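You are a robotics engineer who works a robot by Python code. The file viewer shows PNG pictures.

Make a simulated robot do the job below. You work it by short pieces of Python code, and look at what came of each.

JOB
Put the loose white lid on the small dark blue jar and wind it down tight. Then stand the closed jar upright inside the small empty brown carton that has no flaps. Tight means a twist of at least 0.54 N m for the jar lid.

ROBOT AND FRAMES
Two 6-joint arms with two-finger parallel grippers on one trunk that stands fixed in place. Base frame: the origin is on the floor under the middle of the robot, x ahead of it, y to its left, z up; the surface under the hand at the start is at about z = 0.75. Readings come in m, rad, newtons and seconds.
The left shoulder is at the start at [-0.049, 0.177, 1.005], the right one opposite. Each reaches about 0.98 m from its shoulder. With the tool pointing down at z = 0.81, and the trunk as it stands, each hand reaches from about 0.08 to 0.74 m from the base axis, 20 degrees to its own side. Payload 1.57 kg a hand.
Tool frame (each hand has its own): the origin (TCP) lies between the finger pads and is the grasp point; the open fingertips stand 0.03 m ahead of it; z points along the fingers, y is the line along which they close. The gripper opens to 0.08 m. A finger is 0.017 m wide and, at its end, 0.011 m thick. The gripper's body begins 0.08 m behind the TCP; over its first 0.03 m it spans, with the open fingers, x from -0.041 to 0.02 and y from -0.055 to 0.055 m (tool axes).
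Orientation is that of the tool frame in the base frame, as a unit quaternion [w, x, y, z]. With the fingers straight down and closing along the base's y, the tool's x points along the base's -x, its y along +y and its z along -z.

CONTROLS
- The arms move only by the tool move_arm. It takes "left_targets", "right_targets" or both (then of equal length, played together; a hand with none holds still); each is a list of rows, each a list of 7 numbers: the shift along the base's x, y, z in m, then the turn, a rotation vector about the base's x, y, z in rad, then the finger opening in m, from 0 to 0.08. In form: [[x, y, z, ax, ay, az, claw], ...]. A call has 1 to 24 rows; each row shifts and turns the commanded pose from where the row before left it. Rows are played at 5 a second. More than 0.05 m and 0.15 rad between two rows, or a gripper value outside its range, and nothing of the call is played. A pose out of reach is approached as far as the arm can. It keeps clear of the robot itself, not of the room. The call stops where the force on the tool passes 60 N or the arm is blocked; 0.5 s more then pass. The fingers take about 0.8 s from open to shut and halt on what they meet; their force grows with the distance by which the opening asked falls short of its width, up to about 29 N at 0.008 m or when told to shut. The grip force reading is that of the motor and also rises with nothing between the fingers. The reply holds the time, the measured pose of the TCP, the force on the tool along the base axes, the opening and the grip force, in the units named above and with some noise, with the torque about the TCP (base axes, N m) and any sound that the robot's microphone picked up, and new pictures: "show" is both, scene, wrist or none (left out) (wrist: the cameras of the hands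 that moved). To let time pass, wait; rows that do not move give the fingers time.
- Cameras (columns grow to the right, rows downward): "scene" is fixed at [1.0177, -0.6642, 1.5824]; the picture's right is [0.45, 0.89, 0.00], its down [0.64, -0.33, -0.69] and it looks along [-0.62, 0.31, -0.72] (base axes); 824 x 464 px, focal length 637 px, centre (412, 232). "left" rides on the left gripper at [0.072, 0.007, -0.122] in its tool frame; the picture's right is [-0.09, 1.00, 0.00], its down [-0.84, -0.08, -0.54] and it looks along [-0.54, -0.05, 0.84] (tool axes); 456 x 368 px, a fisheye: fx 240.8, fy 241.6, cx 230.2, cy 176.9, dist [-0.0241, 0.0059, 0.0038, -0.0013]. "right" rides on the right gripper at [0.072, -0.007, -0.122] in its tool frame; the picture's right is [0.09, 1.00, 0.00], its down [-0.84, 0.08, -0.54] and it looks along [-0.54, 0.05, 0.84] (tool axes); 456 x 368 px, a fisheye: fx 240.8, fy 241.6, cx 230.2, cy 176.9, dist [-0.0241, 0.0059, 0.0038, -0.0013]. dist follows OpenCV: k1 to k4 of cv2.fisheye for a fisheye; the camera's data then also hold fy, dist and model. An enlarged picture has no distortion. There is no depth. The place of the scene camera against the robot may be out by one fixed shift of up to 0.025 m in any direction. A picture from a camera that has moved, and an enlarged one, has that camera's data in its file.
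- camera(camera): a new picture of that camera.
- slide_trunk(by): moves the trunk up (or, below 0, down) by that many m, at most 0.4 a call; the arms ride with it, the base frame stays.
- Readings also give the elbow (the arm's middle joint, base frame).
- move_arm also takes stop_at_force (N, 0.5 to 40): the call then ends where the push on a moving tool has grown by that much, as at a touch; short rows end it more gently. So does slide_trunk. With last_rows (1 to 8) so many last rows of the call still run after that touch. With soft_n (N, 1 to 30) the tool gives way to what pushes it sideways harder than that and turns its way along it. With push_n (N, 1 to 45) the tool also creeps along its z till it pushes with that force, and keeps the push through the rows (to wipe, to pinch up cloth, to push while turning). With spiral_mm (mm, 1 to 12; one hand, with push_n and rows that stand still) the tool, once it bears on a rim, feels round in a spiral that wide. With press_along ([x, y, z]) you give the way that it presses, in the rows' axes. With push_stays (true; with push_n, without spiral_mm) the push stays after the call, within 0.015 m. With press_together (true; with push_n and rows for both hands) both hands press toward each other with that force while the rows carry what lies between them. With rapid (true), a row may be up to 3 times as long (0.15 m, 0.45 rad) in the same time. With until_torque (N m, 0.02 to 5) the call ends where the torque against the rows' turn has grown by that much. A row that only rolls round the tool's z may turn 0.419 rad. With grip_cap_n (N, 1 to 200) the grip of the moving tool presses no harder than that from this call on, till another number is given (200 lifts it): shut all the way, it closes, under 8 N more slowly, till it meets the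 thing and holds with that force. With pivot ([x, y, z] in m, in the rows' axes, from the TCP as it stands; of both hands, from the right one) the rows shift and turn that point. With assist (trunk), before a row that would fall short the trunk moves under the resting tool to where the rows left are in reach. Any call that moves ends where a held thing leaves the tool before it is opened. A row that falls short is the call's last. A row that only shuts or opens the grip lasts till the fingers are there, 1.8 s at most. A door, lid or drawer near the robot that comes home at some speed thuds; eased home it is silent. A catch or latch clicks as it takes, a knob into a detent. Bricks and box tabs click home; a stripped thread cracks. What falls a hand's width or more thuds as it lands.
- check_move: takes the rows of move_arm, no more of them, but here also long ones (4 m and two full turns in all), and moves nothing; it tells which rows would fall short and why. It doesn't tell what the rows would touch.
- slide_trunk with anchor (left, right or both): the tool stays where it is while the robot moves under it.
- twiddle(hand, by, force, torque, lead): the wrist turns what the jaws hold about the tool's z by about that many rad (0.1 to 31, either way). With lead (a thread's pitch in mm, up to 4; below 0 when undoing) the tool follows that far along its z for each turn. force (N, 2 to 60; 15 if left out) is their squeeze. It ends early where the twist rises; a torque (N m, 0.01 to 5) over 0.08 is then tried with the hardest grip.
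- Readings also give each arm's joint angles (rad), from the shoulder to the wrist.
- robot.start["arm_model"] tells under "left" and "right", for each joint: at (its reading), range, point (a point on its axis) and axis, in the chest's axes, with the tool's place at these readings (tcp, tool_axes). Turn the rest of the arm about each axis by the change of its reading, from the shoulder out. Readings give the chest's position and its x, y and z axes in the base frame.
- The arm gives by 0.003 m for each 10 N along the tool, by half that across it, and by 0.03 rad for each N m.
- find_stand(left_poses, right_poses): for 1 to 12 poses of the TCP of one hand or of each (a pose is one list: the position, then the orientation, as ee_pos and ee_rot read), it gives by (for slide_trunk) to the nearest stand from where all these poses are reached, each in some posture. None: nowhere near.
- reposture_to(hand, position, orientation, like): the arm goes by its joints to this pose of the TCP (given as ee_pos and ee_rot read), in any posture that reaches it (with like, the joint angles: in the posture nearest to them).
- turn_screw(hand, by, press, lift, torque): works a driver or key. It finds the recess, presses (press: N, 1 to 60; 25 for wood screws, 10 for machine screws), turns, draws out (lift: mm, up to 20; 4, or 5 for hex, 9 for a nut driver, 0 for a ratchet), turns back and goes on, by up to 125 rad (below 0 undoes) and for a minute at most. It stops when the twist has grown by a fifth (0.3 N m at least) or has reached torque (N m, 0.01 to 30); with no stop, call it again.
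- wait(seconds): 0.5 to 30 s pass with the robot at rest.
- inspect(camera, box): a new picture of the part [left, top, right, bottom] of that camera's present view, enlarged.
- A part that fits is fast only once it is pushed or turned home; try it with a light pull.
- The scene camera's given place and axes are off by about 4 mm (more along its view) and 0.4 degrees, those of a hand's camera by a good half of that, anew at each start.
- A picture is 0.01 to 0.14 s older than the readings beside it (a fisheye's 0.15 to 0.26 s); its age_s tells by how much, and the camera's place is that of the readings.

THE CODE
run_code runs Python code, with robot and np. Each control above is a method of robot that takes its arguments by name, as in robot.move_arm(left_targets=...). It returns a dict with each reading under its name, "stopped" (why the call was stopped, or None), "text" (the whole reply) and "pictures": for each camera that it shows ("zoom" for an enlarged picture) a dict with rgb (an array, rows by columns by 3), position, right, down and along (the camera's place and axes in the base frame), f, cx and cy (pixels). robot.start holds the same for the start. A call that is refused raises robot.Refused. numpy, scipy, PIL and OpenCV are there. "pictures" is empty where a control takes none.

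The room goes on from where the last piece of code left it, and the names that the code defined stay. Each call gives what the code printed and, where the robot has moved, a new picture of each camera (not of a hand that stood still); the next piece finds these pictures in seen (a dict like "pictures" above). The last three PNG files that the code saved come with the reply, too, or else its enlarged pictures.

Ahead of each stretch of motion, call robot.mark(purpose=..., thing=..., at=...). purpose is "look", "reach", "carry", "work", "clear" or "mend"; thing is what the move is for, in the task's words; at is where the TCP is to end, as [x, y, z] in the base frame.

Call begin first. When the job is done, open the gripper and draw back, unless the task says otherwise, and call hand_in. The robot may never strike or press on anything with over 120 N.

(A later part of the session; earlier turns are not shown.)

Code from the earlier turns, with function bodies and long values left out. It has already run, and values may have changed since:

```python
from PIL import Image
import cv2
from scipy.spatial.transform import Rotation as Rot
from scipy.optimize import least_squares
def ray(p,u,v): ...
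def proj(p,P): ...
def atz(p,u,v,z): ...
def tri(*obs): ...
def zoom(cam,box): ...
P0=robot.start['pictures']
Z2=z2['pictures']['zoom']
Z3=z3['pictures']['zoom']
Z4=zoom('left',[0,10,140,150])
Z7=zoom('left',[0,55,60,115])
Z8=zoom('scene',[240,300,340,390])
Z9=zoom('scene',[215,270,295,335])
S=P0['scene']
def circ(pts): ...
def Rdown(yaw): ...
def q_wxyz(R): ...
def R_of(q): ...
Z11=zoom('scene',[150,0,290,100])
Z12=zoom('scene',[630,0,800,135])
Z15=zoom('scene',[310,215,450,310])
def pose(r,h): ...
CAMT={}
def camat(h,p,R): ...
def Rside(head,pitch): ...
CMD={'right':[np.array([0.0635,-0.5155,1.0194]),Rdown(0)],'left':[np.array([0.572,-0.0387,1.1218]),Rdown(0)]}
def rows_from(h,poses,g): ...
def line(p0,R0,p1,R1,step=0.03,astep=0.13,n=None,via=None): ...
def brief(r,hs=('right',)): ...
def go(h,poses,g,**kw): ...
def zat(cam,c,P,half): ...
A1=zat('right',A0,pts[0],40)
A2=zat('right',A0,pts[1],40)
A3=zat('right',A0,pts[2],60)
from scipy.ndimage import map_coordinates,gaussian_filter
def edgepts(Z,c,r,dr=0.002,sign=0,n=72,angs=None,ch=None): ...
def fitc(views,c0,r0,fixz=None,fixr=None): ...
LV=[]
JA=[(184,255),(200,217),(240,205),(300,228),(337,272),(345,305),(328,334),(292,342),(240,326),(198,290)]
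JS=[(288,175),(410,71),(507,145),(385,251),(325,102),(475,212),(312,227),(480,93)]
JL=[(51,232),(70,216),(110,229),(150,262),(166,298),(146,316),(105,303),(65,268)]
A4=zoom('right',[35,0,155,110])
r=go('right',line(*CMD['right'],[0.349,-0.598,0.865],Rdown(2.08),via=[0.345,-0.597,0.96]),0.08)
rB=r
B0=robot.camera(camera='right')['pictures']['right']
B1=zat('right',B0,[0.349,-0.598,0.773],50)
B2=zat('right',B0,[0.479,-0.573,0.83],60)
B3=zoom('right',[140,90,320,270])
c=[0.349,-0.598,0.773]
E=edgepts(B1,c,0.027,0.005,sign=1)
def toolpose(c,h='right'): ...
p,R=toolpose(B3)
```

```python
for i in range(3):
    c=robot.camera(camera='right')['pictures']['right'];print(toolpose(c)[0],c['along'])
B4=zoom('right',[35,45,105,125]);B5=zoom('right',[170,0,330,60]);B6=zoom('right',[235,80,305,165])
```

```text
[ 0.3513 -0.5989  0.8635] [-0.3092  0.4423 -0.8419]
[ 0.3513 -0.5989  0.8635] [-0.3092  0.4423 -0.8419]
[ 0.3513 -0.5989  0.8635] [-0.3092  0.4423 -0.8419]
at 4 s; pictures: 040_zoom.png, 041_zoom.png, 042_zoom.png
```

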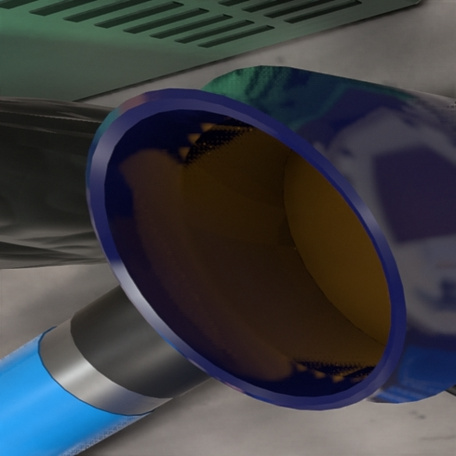

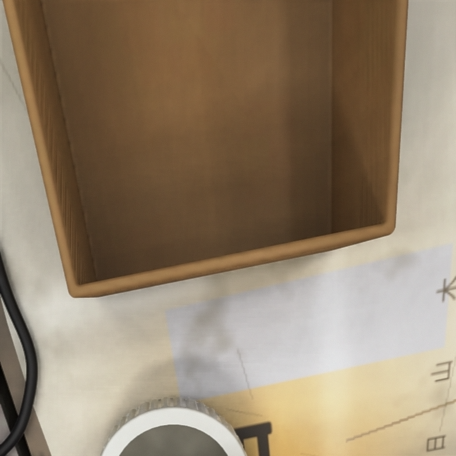

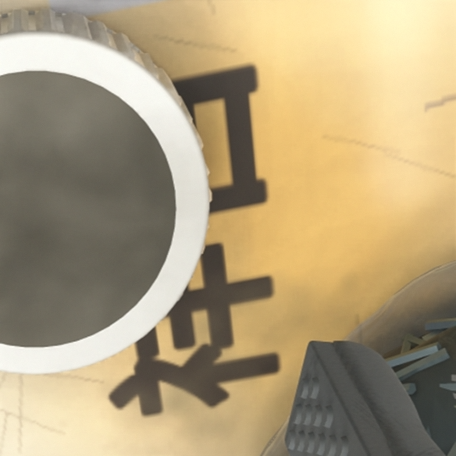

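```python
JB=[(86,180),(100,122),(135,96),(180,88),(240,103),(310,148),(370,210),(402,280),(407,330),(395,375),(360,402),(310,410),(250,398),(180,355),(120,287),(95,228)]
def which(Z):
    if np.allclose(Z['position'],S['position']): return 'scene'
    return Z.get('hand') or ('left' if np.allclose(Z['position'],P0['left']['position']) else 'right')
def corr(Z,dl):
    w=which(Z);d=dl[w];c={k:v for k,v in Z.items()}
    if w=='scene': dp=d[:3];dR=Rot.from_rotvec(d[3:])
    else:
        if '_R' not in Z: Z['_R']=toolpose(Z,w)[1]
        R=Z['_R'];dp=R.apply(d[:3]);dR=Rot.from_rotvec(R.apply(d[3:]))
    c['position']=Z['position']+dp
    for k in('right','down','along'): c[k]=dR.apply(Z[k])
    return c
PT={'p1':[(B6,254,65),(A1,253,90),(Z3,181,153),(Z9,190,268)],
'p2':[(B6,267,201),(A1,337,129),(Z3,211,132),(Z9,244,176)],
'p3':[(B6,272,286),(A1,394,158),(Z9,291,113)],
'p4':[(B6,278,362),(A1,447,184),(Z3,283,105),(Z9,330,54)],
'cB':[(B5,70,296),(A4,358,394),(Z2,372,134),(Z4,86,315)],
'cA':[(B5,395,233),(A4,383,259),(Z2,240,92)],
'cC':[(A4,154,303),(Z2,245,324),(Z4,90,382)],
'cD':[(A4,141,127),(Z2,101,272)],
'g1':[(B2,246,246),(A2,122,173),(Z2,433,224),(Z7,94,321)],
'stub':[(A3,205,100),(Z4,22,435),(Z15,122,247)]}
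pB,RB=toolpose(B3)
KN=[(B3,uv,pB+RB.apply(t)) for uv,t in zip([(93,114),(95,163),(365,138),(354,185)],[[sx*0.0085,sy*0.04,0.03] for sy in(-1,1) for sx in(1,-1)])]
KN+=[(Z11,(316,398),[0.0635,-0.561,0.9894]),(Z11,(572,331),[0.0635,-0.47,0.9894]),(Z12,(268,408),[0.572,-0.0842,1.0918]),(Z12,(455,341),[0.572,0.0068,1.0918])]
CI={'lid':([(Z,E[::6]) for Z,E in LV],[0.349,-0.6,0.773,0.027]),'jar':([(A2,JA),(Z7,JL),(Z8,JS),(B4,JB)],[0.479,-0.573,0.844,0.0285])}
def bundle():
    x0=np.r_[np.zeros(18),np.concatenate([tri(*v)[0] for v in PT.values()]),np.concatenate([v[1] for v in CI.values()])]
    sig=np.r_[[.012]*3,[.007]*3,[.002]*3,[.004]*3,[.002]*3,[.004]*3]
    def res(x,verb=False):
        dl={'scene':x[:6],'right':x[6:12],'left':x[12:18]};out=[x[:18]/sig];i=18
        for n,v in PT.items():
            X=x[i:i+3];i+=3;e=[]
            for Z,u,w in v:
                o,d=ray(corr(Z,dl),u,w);rr=np.cross(X-o,d);out.append(rr/0.001);e.append(np.linalg.norm(rr))
            if verb: print(n,X,np.array(e))
        for Z,uv,X in KN:
            o,d=ray(corr(Z,dl),*uv);rr=np.cross(X-o,d);out.append(rr/0.0015)
            if verb: print('kn',round(np.linalg.norm(rr),4),end=' ')
        for n,(v,_) in CI.items():
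            c=x[i:i+4];i+=4;e=[]
            for Z,E in v:
                Zc=corr(Z,dl);P=np.array([atz(Zc,*uv,c[2]) for uv in E]);rr=np.hypot(P[:,0]-c[0],P[:,1]-c[1])-c[3];out.append(rr/0.001);e.append(np.sqrt((rr**2).mean()))
            if verb: print('\n',n,c,np.array(e))
        return np.concatenate(out)
    s=least_squares(res,x0,x_scale=0.001);res(s.x,True);x=s.x
    return {'scene':x[:6],'right':x[6:12],'left':x[12:18]}
DL=bundle();print(DL)
for Z,E in LV: print(fitc([(corr(Z,DL),E)],[0.349,-0.6,0.773],0.027,fixz=0.772))
```

```text
p1 [ 0.326  -0.6456  0.7484] [0.0001 0.0021 0.0024 0.001 ]
p2 [ 0.3063 -0.6265  0.7492] [0.0003 0.0014 0.0012 0.0004]
p3 [ 0.2936 -0.6123  0.7504] [0.0003 0.0001 0.0002]
p4 [ 0.2802 -0.5947  0.7475] [0.0042 0.0044 0.0127 0.0046]
cB [ 0.4163 -0.643   0.8098] [0.0004 0.0012 0.0011 0.0016]
cA [ 0.3478 -0.7071  0.8099] [0.0009 0.0002 0.0009]
cC [ 0.5074 -0.7383  0.8093] [0.0009 0.0012 0.0015]
cD [ 0.4404 -0.8032  0.8098] [0.0006 0.0006]
g1 [ 0.5108 -0.6277  0.8343] [0.0007 0.0012 0.0008 0.0003]
stub [ 0.5431 -0.5307  1.0155] [0.0013 0.0011 0.0014]
kn 0.0028 kn 0.0031 kn 0.002 kn 0.0018 kn 0.0042 kn 0.0031 kn 0.0023 kn 0.0019 
 lid [ 0.3494 -0.602   0.7714  0.027 ] [0.0015 0.0009 0.0004 0.0005 0.0001]

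 jar [ 0.4828 -0.5783  0.8412  0.0288] [0.0012 0.0005 0.0003 0.0007]
{'scene': array([-0.0005,  0.0141, -0.0162, -0.0033,  0.0038,  0.0051]), 'right': array([ 0.003 , -0.0021, -0.0039, -0.0083,  0.0007,  0.0137]), 'left': array([-0.0008,  0.0005, -0.0009, -0.0001, -0.0022, -0.0044])}
(array([ 0.3479, -0.6037,  0.772 ,  0.0272]), 8e-05)
(array([ 0.3501, -0.601 ,  0.772 ,  0.027 ]), 4e-05)
(array([ 0.3497, -0.6013,  0.772 ,  0.0267]), 7e-05)
(array([ 0.3497, -0.6013,  0.772 ,  0.027 ]), 3e-05)
(array([ 0.3496, -0.602 ,  0.772 ,  0.027 ]), 5e-05)
at 4 s; pictures: none, as the robot has not moved
```

```python
for k in('p1','p2','p4'): PT[k]=[o for o in PT[k] if o[0] is not Z3]
DL=bundle();print(DL)
for Z,E in LV: print(fitc([(corr(Z,DL),E)],[0.349,-0.6,0.773],0.027,fixz=0.772))
```

```text
p1 [ 0.3269 -0.6456  0.7501] [0.0009 0.0006 0.0003]
p2 [ 0.3068 -0.627   0.7503] [0.0003 0.0006 0.0005]
p3 [ 0.2931 -0.6129  0.7497] [0.0004 0.0002 0.0001]
p4 [ 0.2799 -0.5999  0.7497] [0.0002 0.0001 0.0001]
cB [ 0.4163 -0.6429  0.809 ] [0.0005 0.0011 0.0011 0.0014]
cA [ 0.3479 -0.7074  0.8097] [0.0011 0.0002 0.001 ]
cC [ 0.5077 -0.7378  0.8087] [0.0012 0.0013 0.0018]
cD [ 0.4411 -0.8032  0.8097] [0.0007 0.0007]
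g1 [ 0.5109 -0.6271  0.8337] [0.001  0.0013 0.0007 0.0002]
stub [ 0.5432 -0.5292  1.015 ] [0.0014 0.0011 0.0012]
kn 0.0025 kn 0.0027 kn 0.0021 kn 0.0019 kn 0.0043 kn 0.0031 kn 0.0026 kn 0.0016 
 lid [ 0.349  -0.6017  0.7703  0.0271] [0.0007 0.0009 0.0004 0.0004 0.0003]

 jar [ 0.4828 -0.5776  0.8406  0.0289] [0.0011 0.0005 0.0003 0.0008]
{'scene': array([ 0.0016,  0.02  , -0.016 , -0.0074,  0.005 ,  0.0098]), 'right': array([ 0.0026, -0.0021, -0.0042, -0.0085,  0.004 ,  0.0097]), 'left': array([-0.0009,  0.0013, -0.0007, -0.0006, -0.0019, -0.0045])}
(array([ 0.3465, -0.6019,  0.772 ,  0.0271]), 7e-05)
(array([ 0.3495, -0.6012,  0.772 ,  0.027 ]), 4e-05)
(array([ 0.3498, -0.5997,  0.772 ,  0.0266]), 7e-05)
(array([ 0.3499, -0.6016,  0.772 ,  0.027 ]), 3e-05)
(array([ 0.3494, -0.6025,  0.772 ,  0.027 ]), 5e-05)
at 4 s; pictures: none, as the robot has not moved
```

```python
CAMT['right']['position']=np.array([0.072,-0.007,-0.122]);CAMT['left']['position']=np.array([0.072,0.007,-0.122])
FT=[(B3,uv,np.array(t)) for uv,t in zip([(93,114),(95,163),(365,138),(354,185)],[[sx*0.0085,sy*0.04,0.03] for sy in(-1,1) for sx in(1,-1)])]
KN=KN[4:]
def bundle(verb=True):
    keys=[]
    for Z in [o[0] for v in PT.values() for o in v]+[o[0] for v,_ in CI.values() for o in v]:
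        k=tuple(Z['position'])
        if which(Z)!='scene' and k not in keys: keys.append(k)
    nk=len(keys);n0=18+6*nk
    x0=np.r_[np.zeros(n0),np.concatenate([tri(*v)[0] for v in PT.values()]),np.concatenate([v[1] for v in CI.values()])]
    sig=np.r_[[.012]*3,[.007]*3,[.002]*3,[.004]*3,[.002]*3,[.004]*3,([.001]*3+[.002]*3)*nk]
    def res(x,verb=False):
        dl={'scene':x[:6],'right':x[6:12],'left':x[12:18]};out=[x[:n0]/sig];i=n0
        def cc(Z):
            w=which(Z)
            if w=='scene': return corr(Z,dl)
            j=18+6*keys.index(tuple(Z['position']));return corr(Z,{w:dl[w]+x[j:j+6]})
        for n,v in PT.items():
            X=x[i:i+3];i+=3;e=[]
            for Z,u,w in v:
                o,d=ray(cc(Z),u,w);rr=np.cross(X-o,d);out.append(rr/(0.0005 if n[0]=='p' else 0.001));e.append(np.linalg.norm(rr))
            if verb: print(n,X,np.array(e))
        for Z,uv,X in KN:
            o,d=ray(corr(Z,dl),*uv);rr=np.cross(X-o,d);out.append(rr/0.002)
            if verb: print('kn',round(np.linalg.norm(rr),4),end=' ')
        for Z,uv,t in FT:
            p,R=toolpose(Z,which(Z));o,d=ray(corr(Z,dl),*uv);rr=np.cross(p+R.apply(t)-o,d);out.append(rr/0.0007)
            if verb: print('ft',round(np.linalg.norm(rr),4),end=' ')
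        for n,(v,_) in CI.items():
            c=x[i:i+4];i+=4;e=[]
            for Z,E in v:
                Zc=cc(Z);P=np.array([atz(Zc,*uv,c[2]) for uv in E]);rr=np.hypot(P[:,0]-c[0],P[:,1]-c[1])-c[3];out.append(rr/(0.0002 if n=='lid' else 0.0005));e.append(np.sqrt((rr**2).mean()))
            if verb: print('\n',n,c,np.array(e))
        return np.concatenate(out)
    s=least_squares(res,x0,x_scale=0.001,max_nfev=8);res(s.x,verb);x=s.x
    print(keys,x[18:n0].reshape(-1,6))
    return {'scene':x[:6],'right':x[6:12],'left':x[12:18]}
DL=bundle();print(DL)
x,_=fitc([(corr(B1,DL),LV[-1][1])],[0.349,-0.6,0.773],0.027,fixr=0.027);p,R=toolpose(B1);print(x,p,x[:3]-p,R.inv().apply(x[:3]-p))
```

```text
p1 [ 0.3251 -0.6442  0.7498] [0.0002 0.0001 0.0001]
p2 [ 0.3052 -0.6257  0.7501] [0.0005 0.0002 0.0006]
p3 [ 0.2916 -0.6117  0.7495] [0.0002 0.0002 0.0001]
p4 [ 0.2785 -0.5987  0.7495] [0.0003 0.0004 0.0001]
cB [ 0.414  -0.6419  0.8092] [0.0004 0.0018 0.0011 0.0019]
cA [ 0.3455 -0.706   0.8087] [0.0002 0.0004 0.0006]
cC [ 0.5051 -0.7374  0.8089] [0.0005 0.001  0.0012]
cD [ 0.4378 -0.8023  0.8091] [0.0005 0.0005]
g1 [ 0.5084 -0.6263  0.8337] [0.0014 0.0013 0.0008 0.0007]
stub [ 0.5409 -0.529   1.0144] [0.0014 0.0016 0.0014]
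kn 0.0038 kn 0.0033 kn 0.0006 kn 0.0004 ft 0.0008 ft 0.0014 ft 0.0013 ft 0.0011 
 lid [ 0.3475 -0.6006  0.7713  0.0269] [0.0001 0.     0.0002 0.0001 0.0001]

 jar [ 0.4802 -0.5768  0.8406  0.0288] [0.0007 0.0004 0.0002 0.0003]
[(np.float64(0.3917), np.float64(-0.6575), np.float64(0.9867)), (np.float64(0.2331), np.float64(-0.6414), np.float64(1.1219)), (np.float64(0.4987), np.float64(-0.0336), np.float64(1.2434)), (np.float64(-0.0077), np.float64(-0.5216), np.float64(1.1424))] [[-0.0005 -0.0007 -0.0018  0.0004 -0.     -0.0018]
 [ 0.0021  0.0011 -0.0006 -0.0011 -0.0002  0.0051]
 [ 0.0002  0.0006  0.0002  0.0005 -0.0003 -0.001 ]
 [-0.0008  0.0001  0.0005 -0.0003  0.0007 -0.0004]]
{'scene': array([-0.004 ,  0.0196, -0.0166, -0.0077,  0.0026,  0.0072]), 'right': array([ 0.0007,  0.0009, -0.0008, -0.0017,  0.002 ,  0.0096]), 'left': array([ 0.0009,  0.0026,  0.0009,  0.0022, -0.0011, -0.0039])}
[ 0.3471 -0.6013  0.7688  0.027 ] [ 0.35   -0.5987  0.8645] [-0.0029 -0.0026 -0.0957] [0.0005 0.0035 0.0958]
at 4 s; pictures: none, as the robot has not moved
```

```python
r=go('right',[([0.3478,-0.5992,0.84],Rdown(2.08)),([0.347,-0.600,0.815],Rdown(2.08)),([0.347,-0.600,0.797],Rdown(2.08)),([0.347,-0.600,0.788],Rdown(2.08)),([0.347,-0.600,0.785],Rdown(2.08))],0.08)
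C1=zoom('right',[150,70,310,230])
c=[0.3475,-0.6006,0.771];Cc=corr(C1,DL);E=edgepts(Cc,c,0.027,0.004,sign=1);p,R=toolpose(C1);print(p,len(E))
for kw in (dict(fixr=0.0269),dict(fixz=0.771)):
    x,e=fitc([(Cc,E)],c,0.027,**kw);print(x,e,R.inv().apply(x[:3]-p))
C2=zoom('scene',[205,255,305,335])
```

```text
t 5.8 stopped None
right [ 0.3478 -0.6003  0.786 ] z [-0.002  -0.0034 -1.    ] yaw 2.081 F [0.2, 0.2, 0.0] T [-0.02, -0.01, 0.0] w 0.0799 g 0.0 q [0.822, 0.745, 0.0, 2.257, 0.093, 1.48, -2.908]
[ 0.3489 -0.6003  0.7857] 72
[ 0.3487 -0.6007  0.7701  0.0269] 3e-05 [0.0002 0.0003 0.0156]
[ 0.3489 -0.6011  0.771   0.0267] 3e-05 [0.0006 0.0003 0.0147]
at 6 s; pictures: scene, right, 044_zoom.png, 045_zoom.png
```

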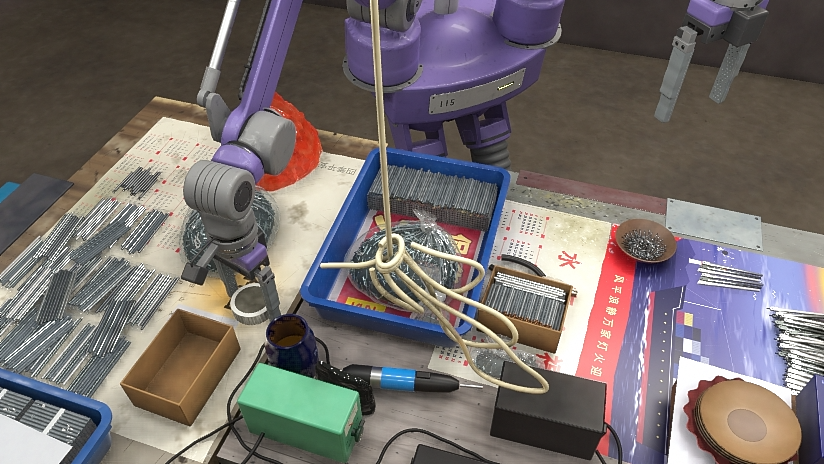

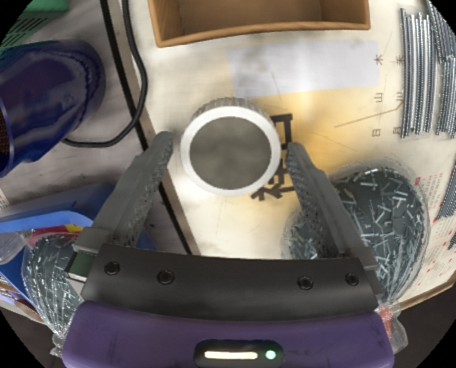

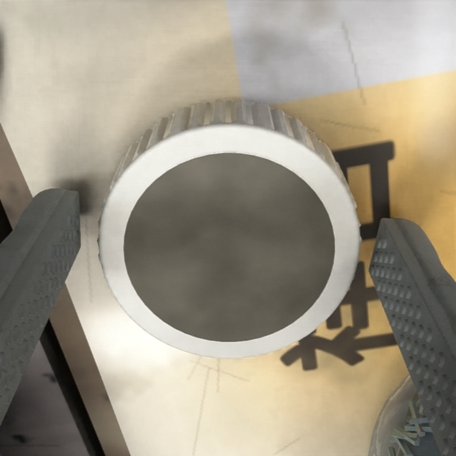

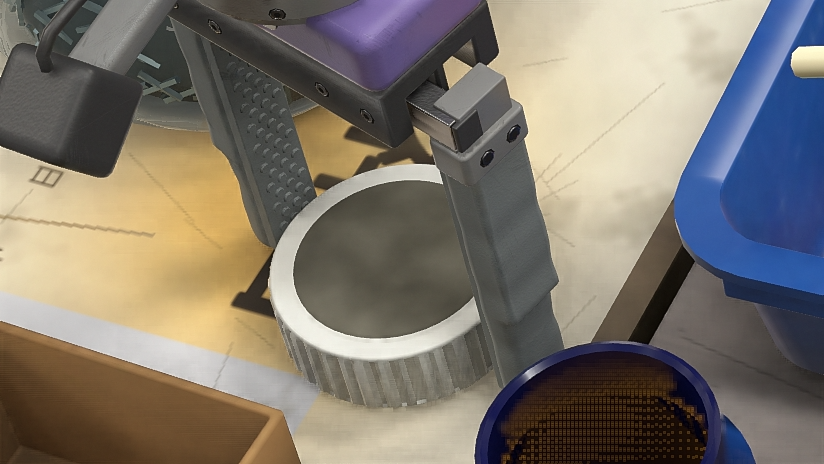

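```python
r=go('right',[tuple(CMD['right'])],0.05)
if 0.06<r['right_gripper_width']<0.072:
    robot.mark(purpose='carry',thing='white lid',at=[0.48,-0.577,0.875])
    R=Rdown(2.08)
    path=[([0.347,-0.6,0.795],R)]+line([0.347,-0.6,0.795],R,[0.415,-0.5885,0.895],Rdown(2.17),n=7,via=[0.347,-0.6,0.895])
    r=go('right',path,0.05)
    D0=robot.camera(camera='right')['pictures']['right']
    D1=zoom('right',[150,70,310,230]);D2=zat('right',D0,[0.48,-0.577,0.841],55)
    def lidin(Z):
        p,R=toolpose(Z);c=p+R.apply([0,0,0.0155]);Cc=corr(Z,DL);E=edgepts(Cc,c,0.027,0.004,sign=1)
        x,e=fitc([(Cc,E)],c,0.027,fixr=0.0269);print('tcp',p,'lid',x,e,'in tool',R.inv().apply(x[:3]-p));return x
    lidin(D1)
```

```text
t 6.5 stopped None
right [ 0.3475 -0.6007  0.786 ] z [-0.002  -0.0034 -1.    ] yaw 2.081 F [0.5, -0.4, -0.8] T [0.02, 0.01, 0.0] w 0.0657 g 28.8 q [0.822, 0.745, 0.0, 2.257, 0.093, 1.48, -2.908]
t 8.7 stopped None
right [ 0.4165 -0.5886  0.8954] z [ 0. -0. -1.] yaw 2.17 F [0.4, -0.4, -0.8] T [-0.03, 0.0, 0.02] w 0.0657 g 28.4 q [0.745, 0.651, 0.0, 1.901, 0.089, 1.475, -2.92]
tcp [ 0.4172 -0.5903  0.8958] lid [ 0.4167 -0.5899  0.8834  0.0269] 4e-05 in tool [-0.0006  0.0002  0.0123]
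at 9 s; pictures: scene, right, 050_zoom.png, 051_zoom.png
```

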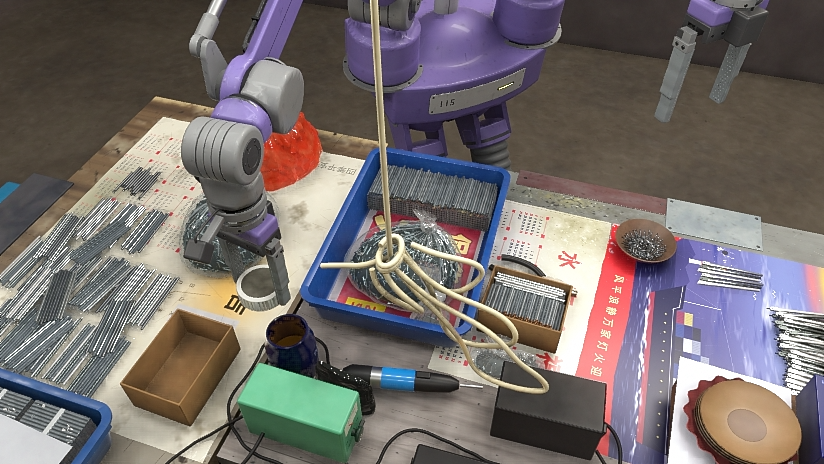

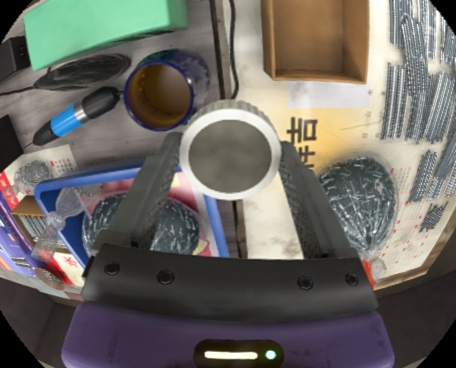

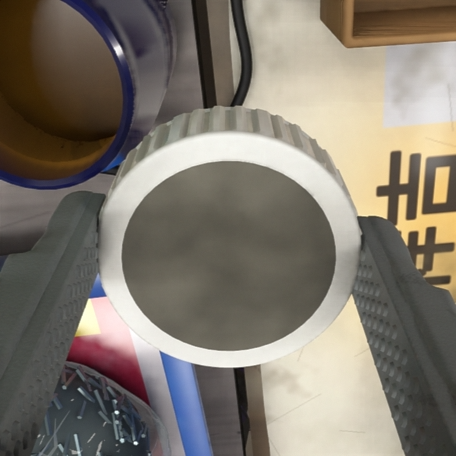

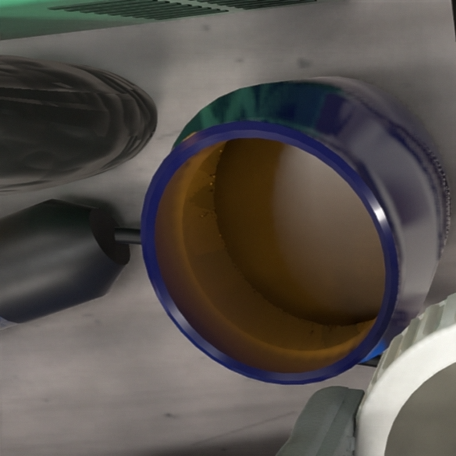

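```python
def fit5(views,c0,rad):
    rays=[ray(Z,*uv) for Z,E in views for uv in E];O=np.array([a for a,b in rays]);D=np.array([b for a,b in rays])
    def res(x):
        n=np.array([x[3],x[4],1.]);t=((x[:3]-O)@n)/(D@n);P=O+D*t[:,None];return np.linalg.norm(P-x[:3],axis=1)-rad
    s=least_squares(res,list(c0)+[0,0],loss='cauchy',f_scale=0.0002,x_scale=[.001]*3+[.01]*2)
    return s.x,round(float(np.median(np.abs(s.fun))),6)
def lid5(Z,dz=0.014):
    p,R=toolpose(Z);c=p+R.apply([0,0,dz]);Cc=corr(Z,DL);E=edgepts(Cc,c,0.027,0.004,sign=1)
    x,e=fitc([(Cc,E)],c,0.027,fixr=0.0269);E=edgepts(Cc,x[:3],0.0269,0.0012,sign=1,n=180)
    x,e=fit5([(Cc,E)],x[:3],0.0269);print('tcp',p,'lid',x,e,'in tool',R.inv().apply(x[:3]-p),R.inv().apply([x[3],x[4],1]));return x
lid5(C1);xl=lid5(D1)
D3=zoom('scene',[215,250,325,365]);Sc=corr(D3,DL)
E=edgepts(Sc,xl[:3],0.0269,0.004,sign=1,angs=np.radians(np.linspace(-260,-30,90)));print('scene lid',fit5([(Sc,E)],xl[:3],0.0269),fitc([(Sc,E)],xl[:3],0.027,fixz=xl[2]))
print('scene lid before',fit5([(corr(Z9,DL),LV[3][1])],[0.3475,-0.6,0.771],0.0269))
Dc=corr(D2,DL)
JD=[(141,230),(150,185),(176,148),(210,127),(245,121),(290,127),(340,157),(380,205),(398,265),(392,315),(375,349),(340,375),(295,384),(245,375),(195,342),(155,287)]
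for kw in (dict(fixr=0.0288),dict(fixz=0.8406)): print(fitc([(Dc,JD)],[0.48,-0.577,0.841],0.0288,**kw))
print(fitc([(Dc,JD),(corr(B4,DL),JB)],[0.48,-0.577,0.841],0.0288))
print(fit5([(Dc,JD)],[0.48,-0.577,0.841],0.0288))
print('scene jar',fitc([(corr(Z8,DL),JS)],[0.48,-0.577,0.841],0.0288,fixz=0.8406))
```

```text
tcp [ 0.3489 -0.6003  0.7857] lid [ 0.3487 -0.6007  0.77    0.0042 -0.0018] 1.7e-05 in tool [0.0001 0.0003 0.0157] [ 0.0062 -0.0001 -1.    ]
tcp [ 0.4172 -0.5903  0.8958] lid [ 0.4166 -0.5898  0.8832  0.0024 -0.0047] 1.7e-05 in tool [-0.0007  0.0002  0.0126] [ 0.0059  0.0016 -1.    ]
scene lid (array([ 0.4292, -0.588 ,  0.8957, -0.0117,  0.0153]), 5.4e-05) (array([ 0.418 , -0.5874,  0.8832,  0.0269]), 4e-05)
scene lid before (array([ 0.3485, -0.6006,  0.7724,  0.0001,  0.0028]), 2.7e-05)
(array([ 0.4803, -0.5805,  0.8424,  0.0288]), 7e-05)
(array([ 0.4804, -0.5798,  0.8406,  0.0291]), 7e-05)
(array([ 0.4808, -0.5782,  0.8365,  0.0297]), 0.00026)
(array([ 0.4801, -0.5808,  0.8435,  0.0162,  0.0302]), 8.2e-05)
scene jar (array([ 0.4803, -0.5768,  0.8406,  0.0289]), 5e-05)
at 9 s; pictures: 053_zoom.png
```

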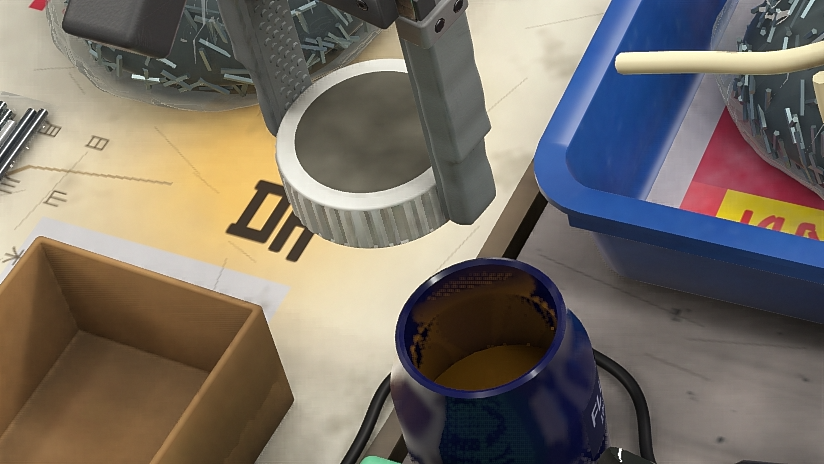

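```python
p,R=CMD['right'];R=Rdown(2.24)
r=go('right',[(p+[0.025,0.004,0],Rdown(2.195)),(p+[0.048,0.0075,-0.003],Rdown(2.22)),(p+[0.06,0.0093,-0.008],R),(p+[0.0635,0.0098,-0.015],R)],0.05)
E1=zoom('right',[150,60,310,220]);xl=lid5(E1)
E2=zoom('scene',[245,265,345,380]);Sc=corr(E2,DL)
E=edgepts(Sc,xl[:3],0.0269,0.004,sign=1,angs=np.radians(np.linspace(-260,-30,90)));print('scene lid',fitc([(Sc,E)],xl[:3],0.027,fixz=xl[2]))
```

```text
t 9.9 stopped None
right [ 0.4806 -0.5783  0.8796] z [ 0.0054 -0.0026 -1.    ] yaw 2.239 F [-0.9, 1.0, 0.5] T [-0.01, 0.03, 0.03] w 0.0657 g 29.6 q [0.667, 0.787, 0.0, 1.824, 0.082, 1.463, -2.909]
tcp [ 0.4809 -0.5787  0.8796] lid [ 0.4804 -0.5783  0.867  -0.003  -0.0041] 1.6e-05 in tool [-0.0007  0.0002  0.0126] [ 0.0045  0.0016 -1.    ]
scene lid (array([ 0.4809, -0.5781,  0.867 ,  0.0268]), 4e-05)
at 10 s; pictures: scene, right, 055_zoom.png, 056_zoom.png
```

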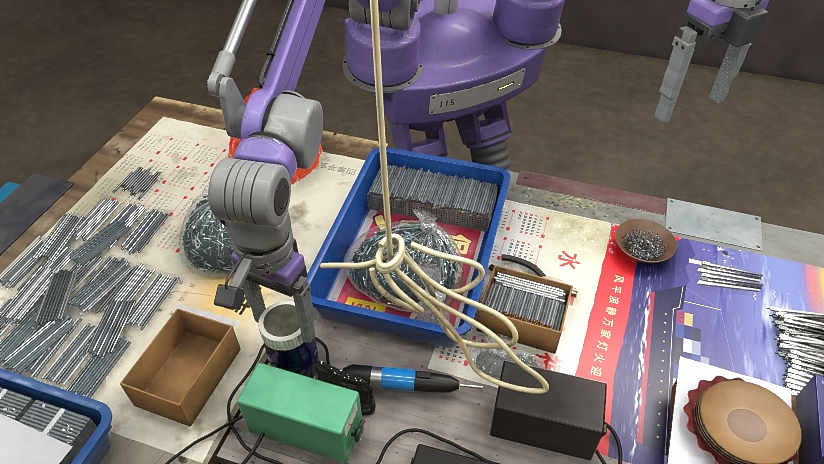

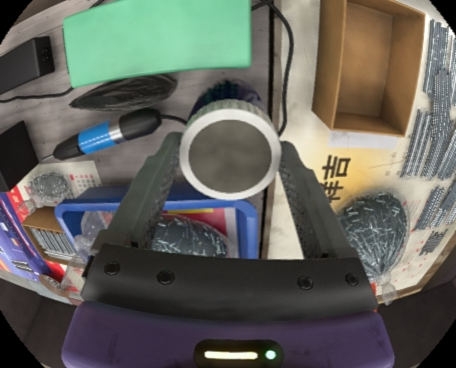

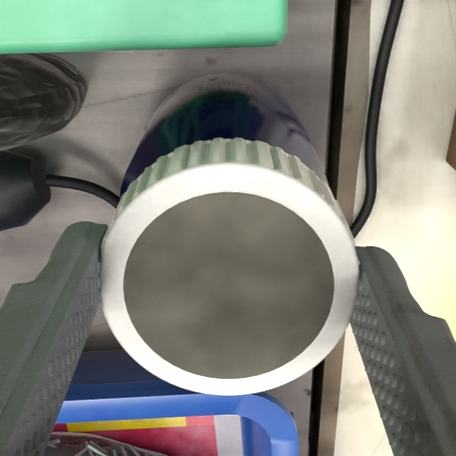

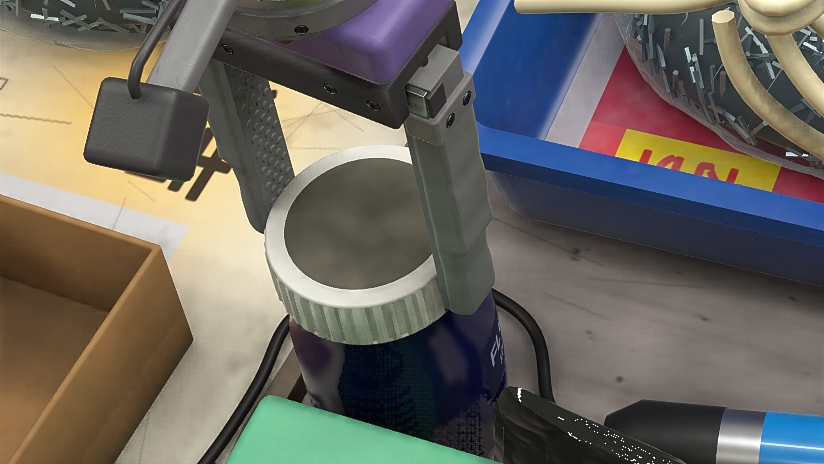

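```python
print(fitc([(corr(E1,DL),[(146,130),(160,104),(190,81),(222,74),(255,82),(285,107),(300,133)])],[0.48,-0.578,0.755],0.035,fixz=0.755))
p,R=CMD['right']
r=go('right',[(p+[-0.0003,0.0002,-0.003*i],R) for i in range(1,9)],0.05,stop_at_force=4)
print(r['text'])
F1=zoom('right',[150,60,310,220]);xl=lid5(F1)
F2=zoom('scene',[245,265,345,380])
```

```text
(array([ 0.4836, -0.5778,  0.755 ,  0.0331]), 8e-05)
t 10.9 stopped stopped in row 3 (right hand): the force on the tool changed by as much as was asked; the commanded pose now lies on the row's line, as far along as the tool got
right [ 0.4798 -0.5788  0.8768] z [ 0.0054 -0.0026 -1.    ] yaw 2.239 F [-0.7, 0.1, -0.5] T [-0.01, 0.01, 0.03] w 0.0657 g 28.9 q [0.668, 0.791, 0.0, 1.831, 0.082, 1.463, -2.911]
t: 10.9
left_ee_pos: [0.5719, -0.0385, 1.1219]
left_ee_rot: [0.0, 0.0, 1.0, 0.0]
left_ft_force: [-0.1, 0.9, -0.2]
left_ft_torque: [0.01, -0.01, 0.01]
left_gripper_width: 0.0797
left_grasp_force: 0.1
left_joint angles: [-0.363, 0.824, 0.0, 0.958, -0.047, 1.449, 0.365]
left_elbow: [0.2171, 0.086, 1.2048]
right_ee_pos: [0.4798, -0.5788, 0.8768]
right_ee_rot: [0.0, 0.9, -0.436, 0.003]
right_ft_force: [-0.7, 0.1, -0.5]
right_ft_torque: [-0.01, 0.01, 0.03]
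right_gripper_width: 0.0657
right_grasp_force: 28.9
right_joint angles: [0.668, 0.791, 0.0, 1.831, 0.082, 1.463, -2.911]
right_elbow: [0.1713, -0.3295, 1.2197]
right joints allow a turn about the tool's z of: [5.934, 0.0]
trunk travel left (down, up): [-0.286, 0.041]
chest position: [-0.0785, -0.0011, 1.0084]
chest axes: [[0.9914, 0.0, -0.1306], [0.0, 1.0, -0.0001], [0.1306, 0.0001, 0.9914]]
stopped in row 3 (right hand): the force on the tool changed by as much as was asked; the commanded pose now lies on the row's line, as far along as the tool got
tcp [ 0.4801 -0.5797  0.8764] lid [ 0.4796 -0.5793  0.8638 -0.0028 -0.0038] 1.8e-05 in tool [-0.0007  0.0002  0.0126] [ 0.0057  0.0017 -1.    ]
at 11 s; pictures: scene, 059_zoom.png, 060_zoom.png
```

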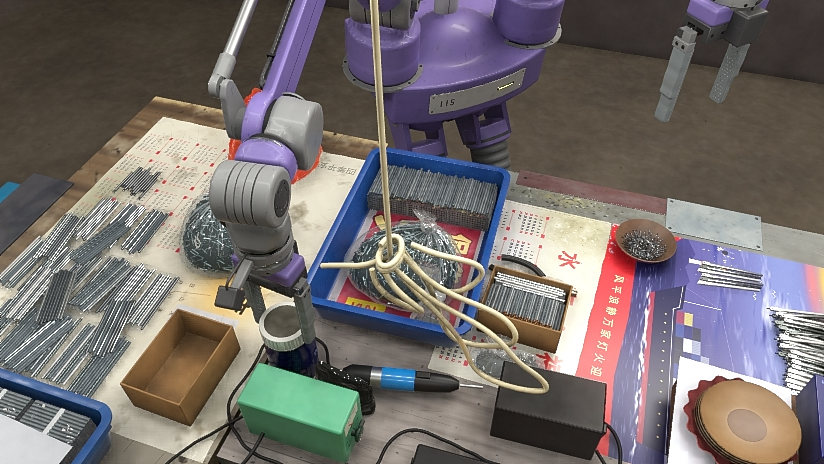

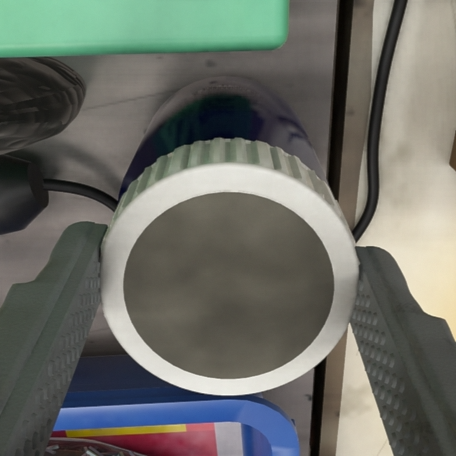

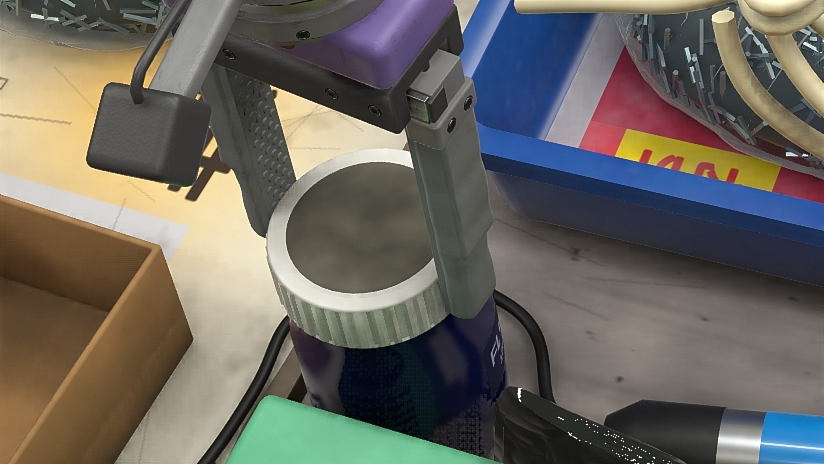

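```python
F3=zoom('right',[180,60,280,160]);F4=zoom('scene',[250,300,330,380])
def overlay(Z,circles,name,gam=0.6,scale=2):
    im=(255*(Z['rgb']/255.)**gam).astype(np.uint8);im=cv2.resize(im,None,fx=scale,fy=scale,interpolation=cv2.INTER_CUBIC)
    Zc=corr(Z,DL);a=np.linspace(0,2*np.pi,120)
    for c,col in circles:
        for u,v in proj(Zc,np.c_[c[0]+c[3]*np.cos(a),c[1]+c[3]*np.sin(a),np.full(120,c[2])]): cv2.circle(im,(int(u*scale),int(v*scale)),1,col,-1)
    Image.fromarray(im).save(name)
cs=[([0.4803,-0.5795,0.75,0.035],(255,0,0)),([0.4803,-0.5795,0.815,0.035],(255,255,0)),([xl[0],xl[1],xl[2]-0.021,0.0335],(0,255,0))]
overlay(F3,cs,'a.png')
cs=[([0.4803,-0.5768,0.75,0.035],(255,0,0)),([0.4803,-0.5768,0.815,0.035],(255,255,0)),([0.4803,-0.5768,0.8406,0.0289],(255,0,255))]
overlay(F4,cs,'b.png',scale=1.5)
```

```text
at 11 s; pictures: a.png, b.png
```

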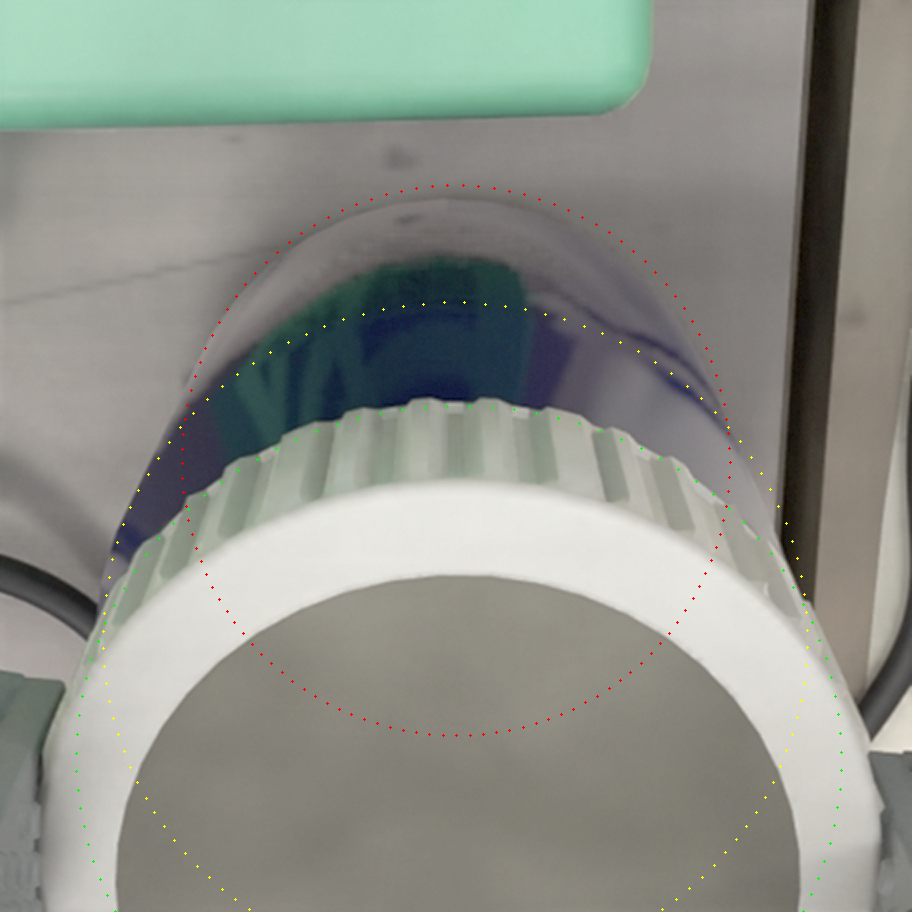

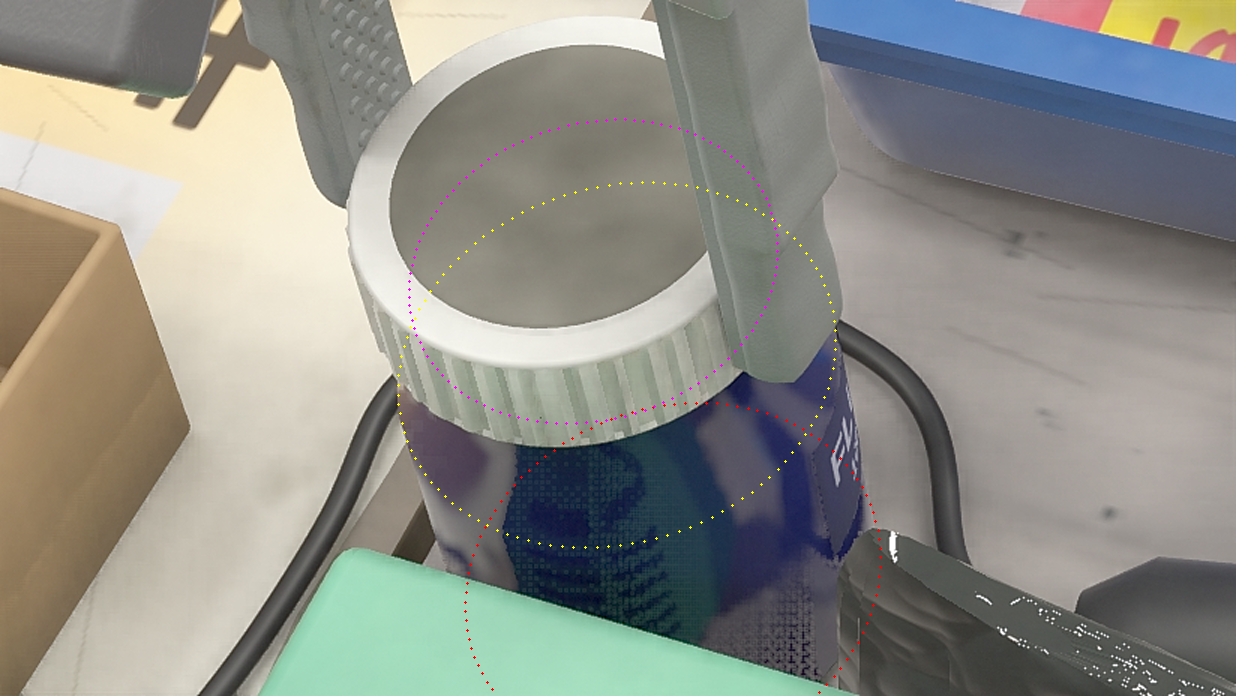

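```python
Sc=corr(F4,DL)
E=edgepts(Sc,xl[:3],0.0269,0.004,sign=1,angs=np.radians(np.linspace(-260,-30,90)));xs=fitc([(Sc,E)],xl[:3],0.027,fixz=xl[2])[0];print('scene lid',xs)
dy=float(np.clip(-0.5768-xs[1],0.0004,0.0014));dx=float(np.clip((0.0012-0.62*dy)/0.785,0,0.0012));print(dx,dy)
p,R=CMD['right']
r=go('right',[(p+[dx,dy,0],R)]+[(p+[dx,dy,-0.002*i],R) for i in range(1,11)],0.05,stop_at_force=6)
F1=zoom('right',[150,60,310,220]);xl=lid5(F1)
F2=zoom('scene',[245,265,345,380])
```

```text
scene lid [ 0.4802 -0.5779  0.8638  0.0268]
0.0006591896306179617 0.0011008647418788708
t 13.8 stopped stopped in row 11 (right hand): the force on the tool changed by as much as was asked; the commanded pose now lies on the row's line, as far along as the tool got
right [ 0.4807 -0.5773  0.8615] z [ 0.0027 -0.0035 -1.    ] yaw 2.239 F [0.2, -0.7, 0.0] T [-0.01, 0.05, 0.01] w 0.0657 g 29.3 q [0.663, 0.81, 0.0, 1.866, 0.08, 1.463, -2.906]
tcp [ 0.4811 -0.5787  0.8605] lid [ 0.4805 -0.5783  0.8479  0.0003 -0.0009] 1.7e-05 in tool [-0.0007  0.0002  0.0126] [ 0.0055  0.0016 -1.    ]
at 14 s; pictures: scene, right, 065_zoom.png, 066_zoom.png
```

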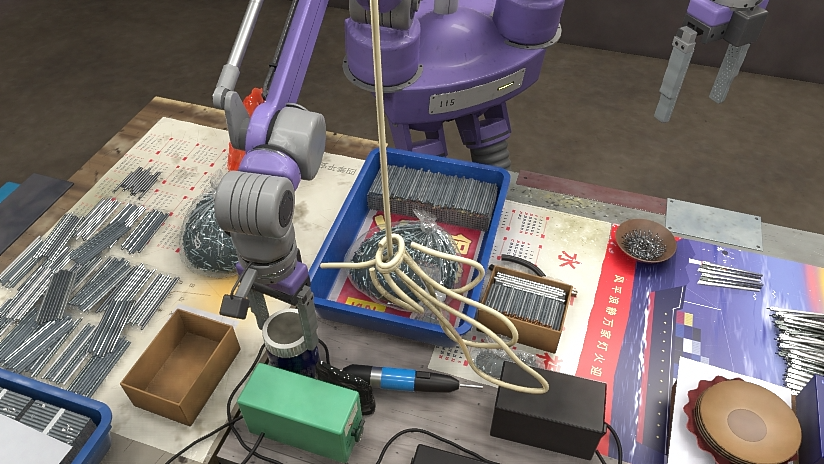

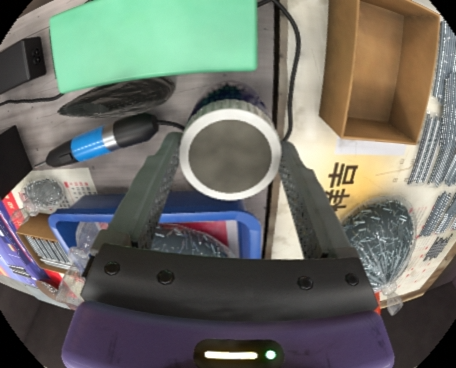

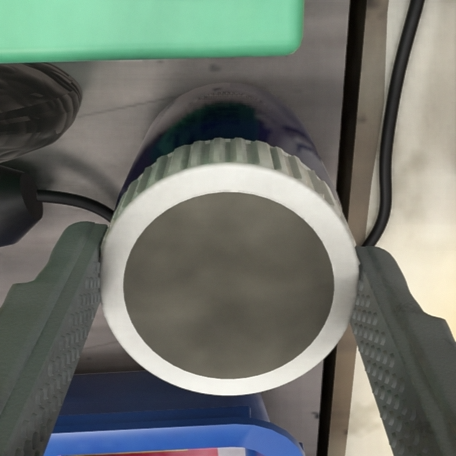

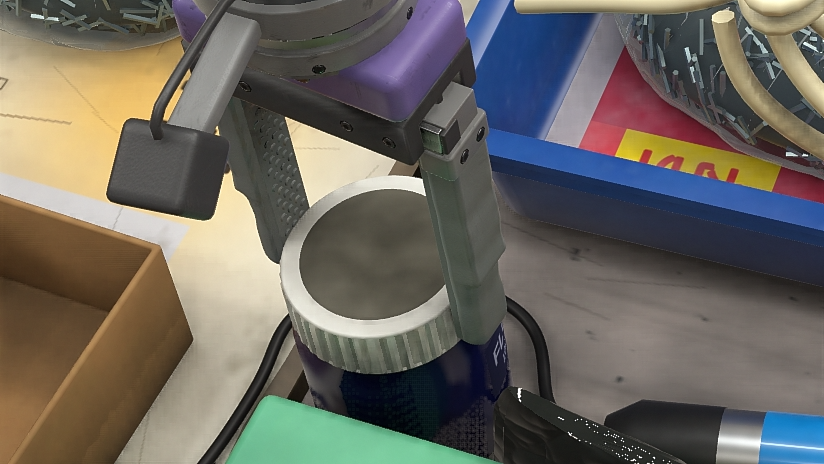

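```python
robot.mark(purpose='work',thing='white lid',at=[0.4807,-0.578,0.858])
r=robot.move_arm(right_targets=[[0,0,0,0,0,-a,0.05] for a in [0.0,0.1,0.2]+[0.25]*13+[0.17,0.1]],push_n=8,until_torque=0.5)
brief(r);print(r['text'].split('chest axes')[1]);CMD['right']=list(pose(r,'right'))
G1=zoom('right',[150,60,310,220]);xl=lid5(G1)
G2=zoom('scene',[245,265,345,380])
```

```text
t 17.8 stopped None
right [ 0.4794 -0.5778  0.8587] z [ 0.0042  0.0014 -1.    ] yaw -1.574 F [-0.7, 1.4, 7.5] T [0.04, 0.01, 0.09] w 0.0657 g 28.9 q [0.665, 0.815, 0.0, 1.869, 0.084, 1.466, 0.906]
: [[0.9915, -0.0001, -0.1301], [0.0, 1.0, -0.0005], [0.1301, 0.0005, 0.9915]]
tcp [ 0.4794 -0.5779  0.8591] lid [ 0.4797 -0.5786  0.8465 -0.0023  0.0033] 1.4e-05 in tool [-0.0007  0.0002  0.0126] [ 0.0042  0.0014 -1.    ]
at 18 s; pictures: scene, right, 069_zoom.png, 070_zoom.png
```

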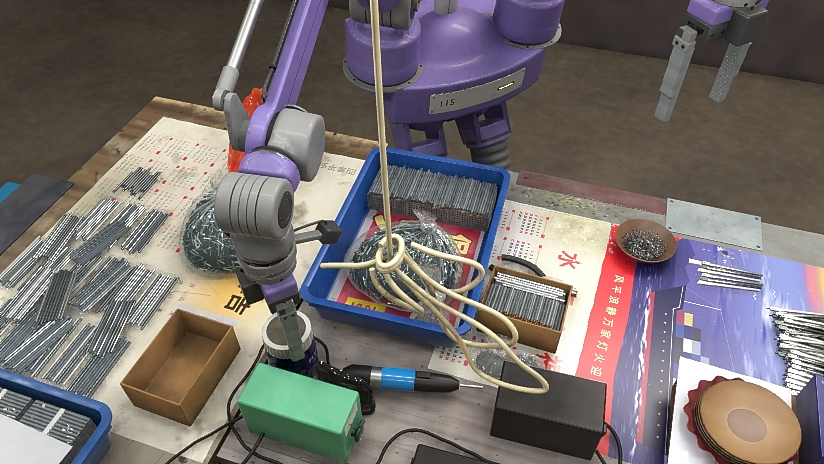

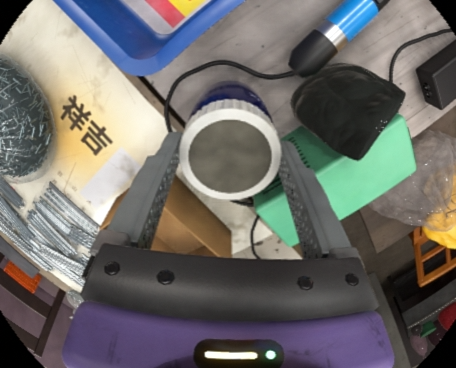

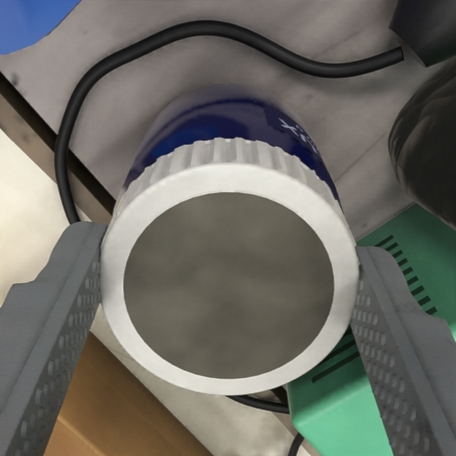

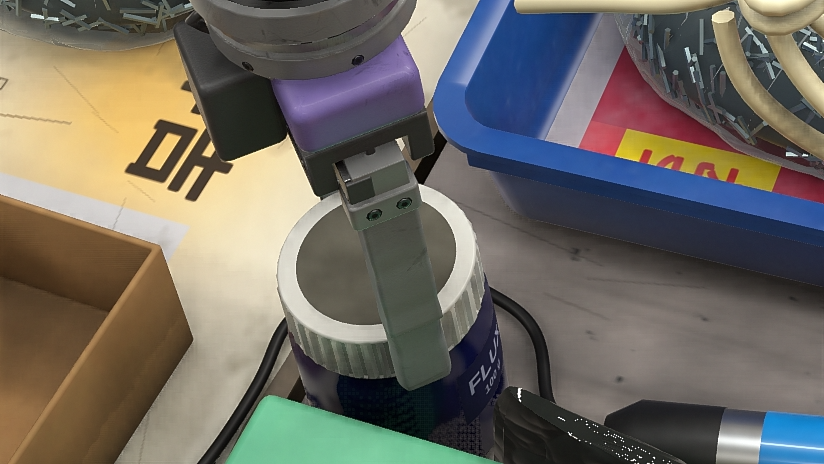

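```python
H=np.array([0.365,-0.525]);zL=0.96;zR=zL-0.034+0.109
Rl=Rot.from_euler('z',np.radians(-59))*Rot.from_euler('y',np.radians(-77))*Rdown(0)
print(Rl.as_matrix())
zl=Rl.apply([0,0,1]);gL=np.r_[H,zL]-0.012*zl;preL=gL-0.085*zl
print(gL,preL,zR)
CMD['right']=[np.array([0.4794,-0.5778,0.8587]),Rdown(-1.574)]
robot.mark(purpose='carry',thing='dark blue jar',at=[H[0],H[1],zR])
p,R=CMD['right']
r=go('right',[(p+[0,0,0.004],R),(p+[0,0,0.010],R),(p+[0,0,0.018],R)],0.05)
CMD['right']=[pose(r,'right')[0],Rdown(-1.574)]
G3=zoom('scene',[245,265,345,380]);G4=zoom('right',[150,60,310,220]);xl=lid5(G4)
```

```text
[[-0.1159  0.8572  0.5018]
 [ 0.1928  0.515  -0.8352]
 [-0.9744  0.     -0.225 ]]
[ 0.359  -0.515   0.9627] [ 0.3163 -0.444   0.9818] 1.035
t 18.9 stopped None
right [ 0.4796 -0.5776  0.8745] z [ 0.0042  0.0014 -1.    ] yaw -1.576 F [-0.5, -0.4, -1.5] T [-0.02, -0.02, -0.01] w 0.0657 g 29.0 q [0.667, 0.792, 0.0, 1.836, 0.084, 1.466, 0.906]
tcp [ 0.4797 -0.5779  0.8748] lid [ 0.48   -0.5786  0.8622 -0.0029  0.0036] 1.6e-05 in tool [-0.0007  0.0002  0.0126] [ 0.0039  0.0013 -1.    ]
at 19 s; pictures: scene, right, 073_zoom.png, 074_zoom.png
```

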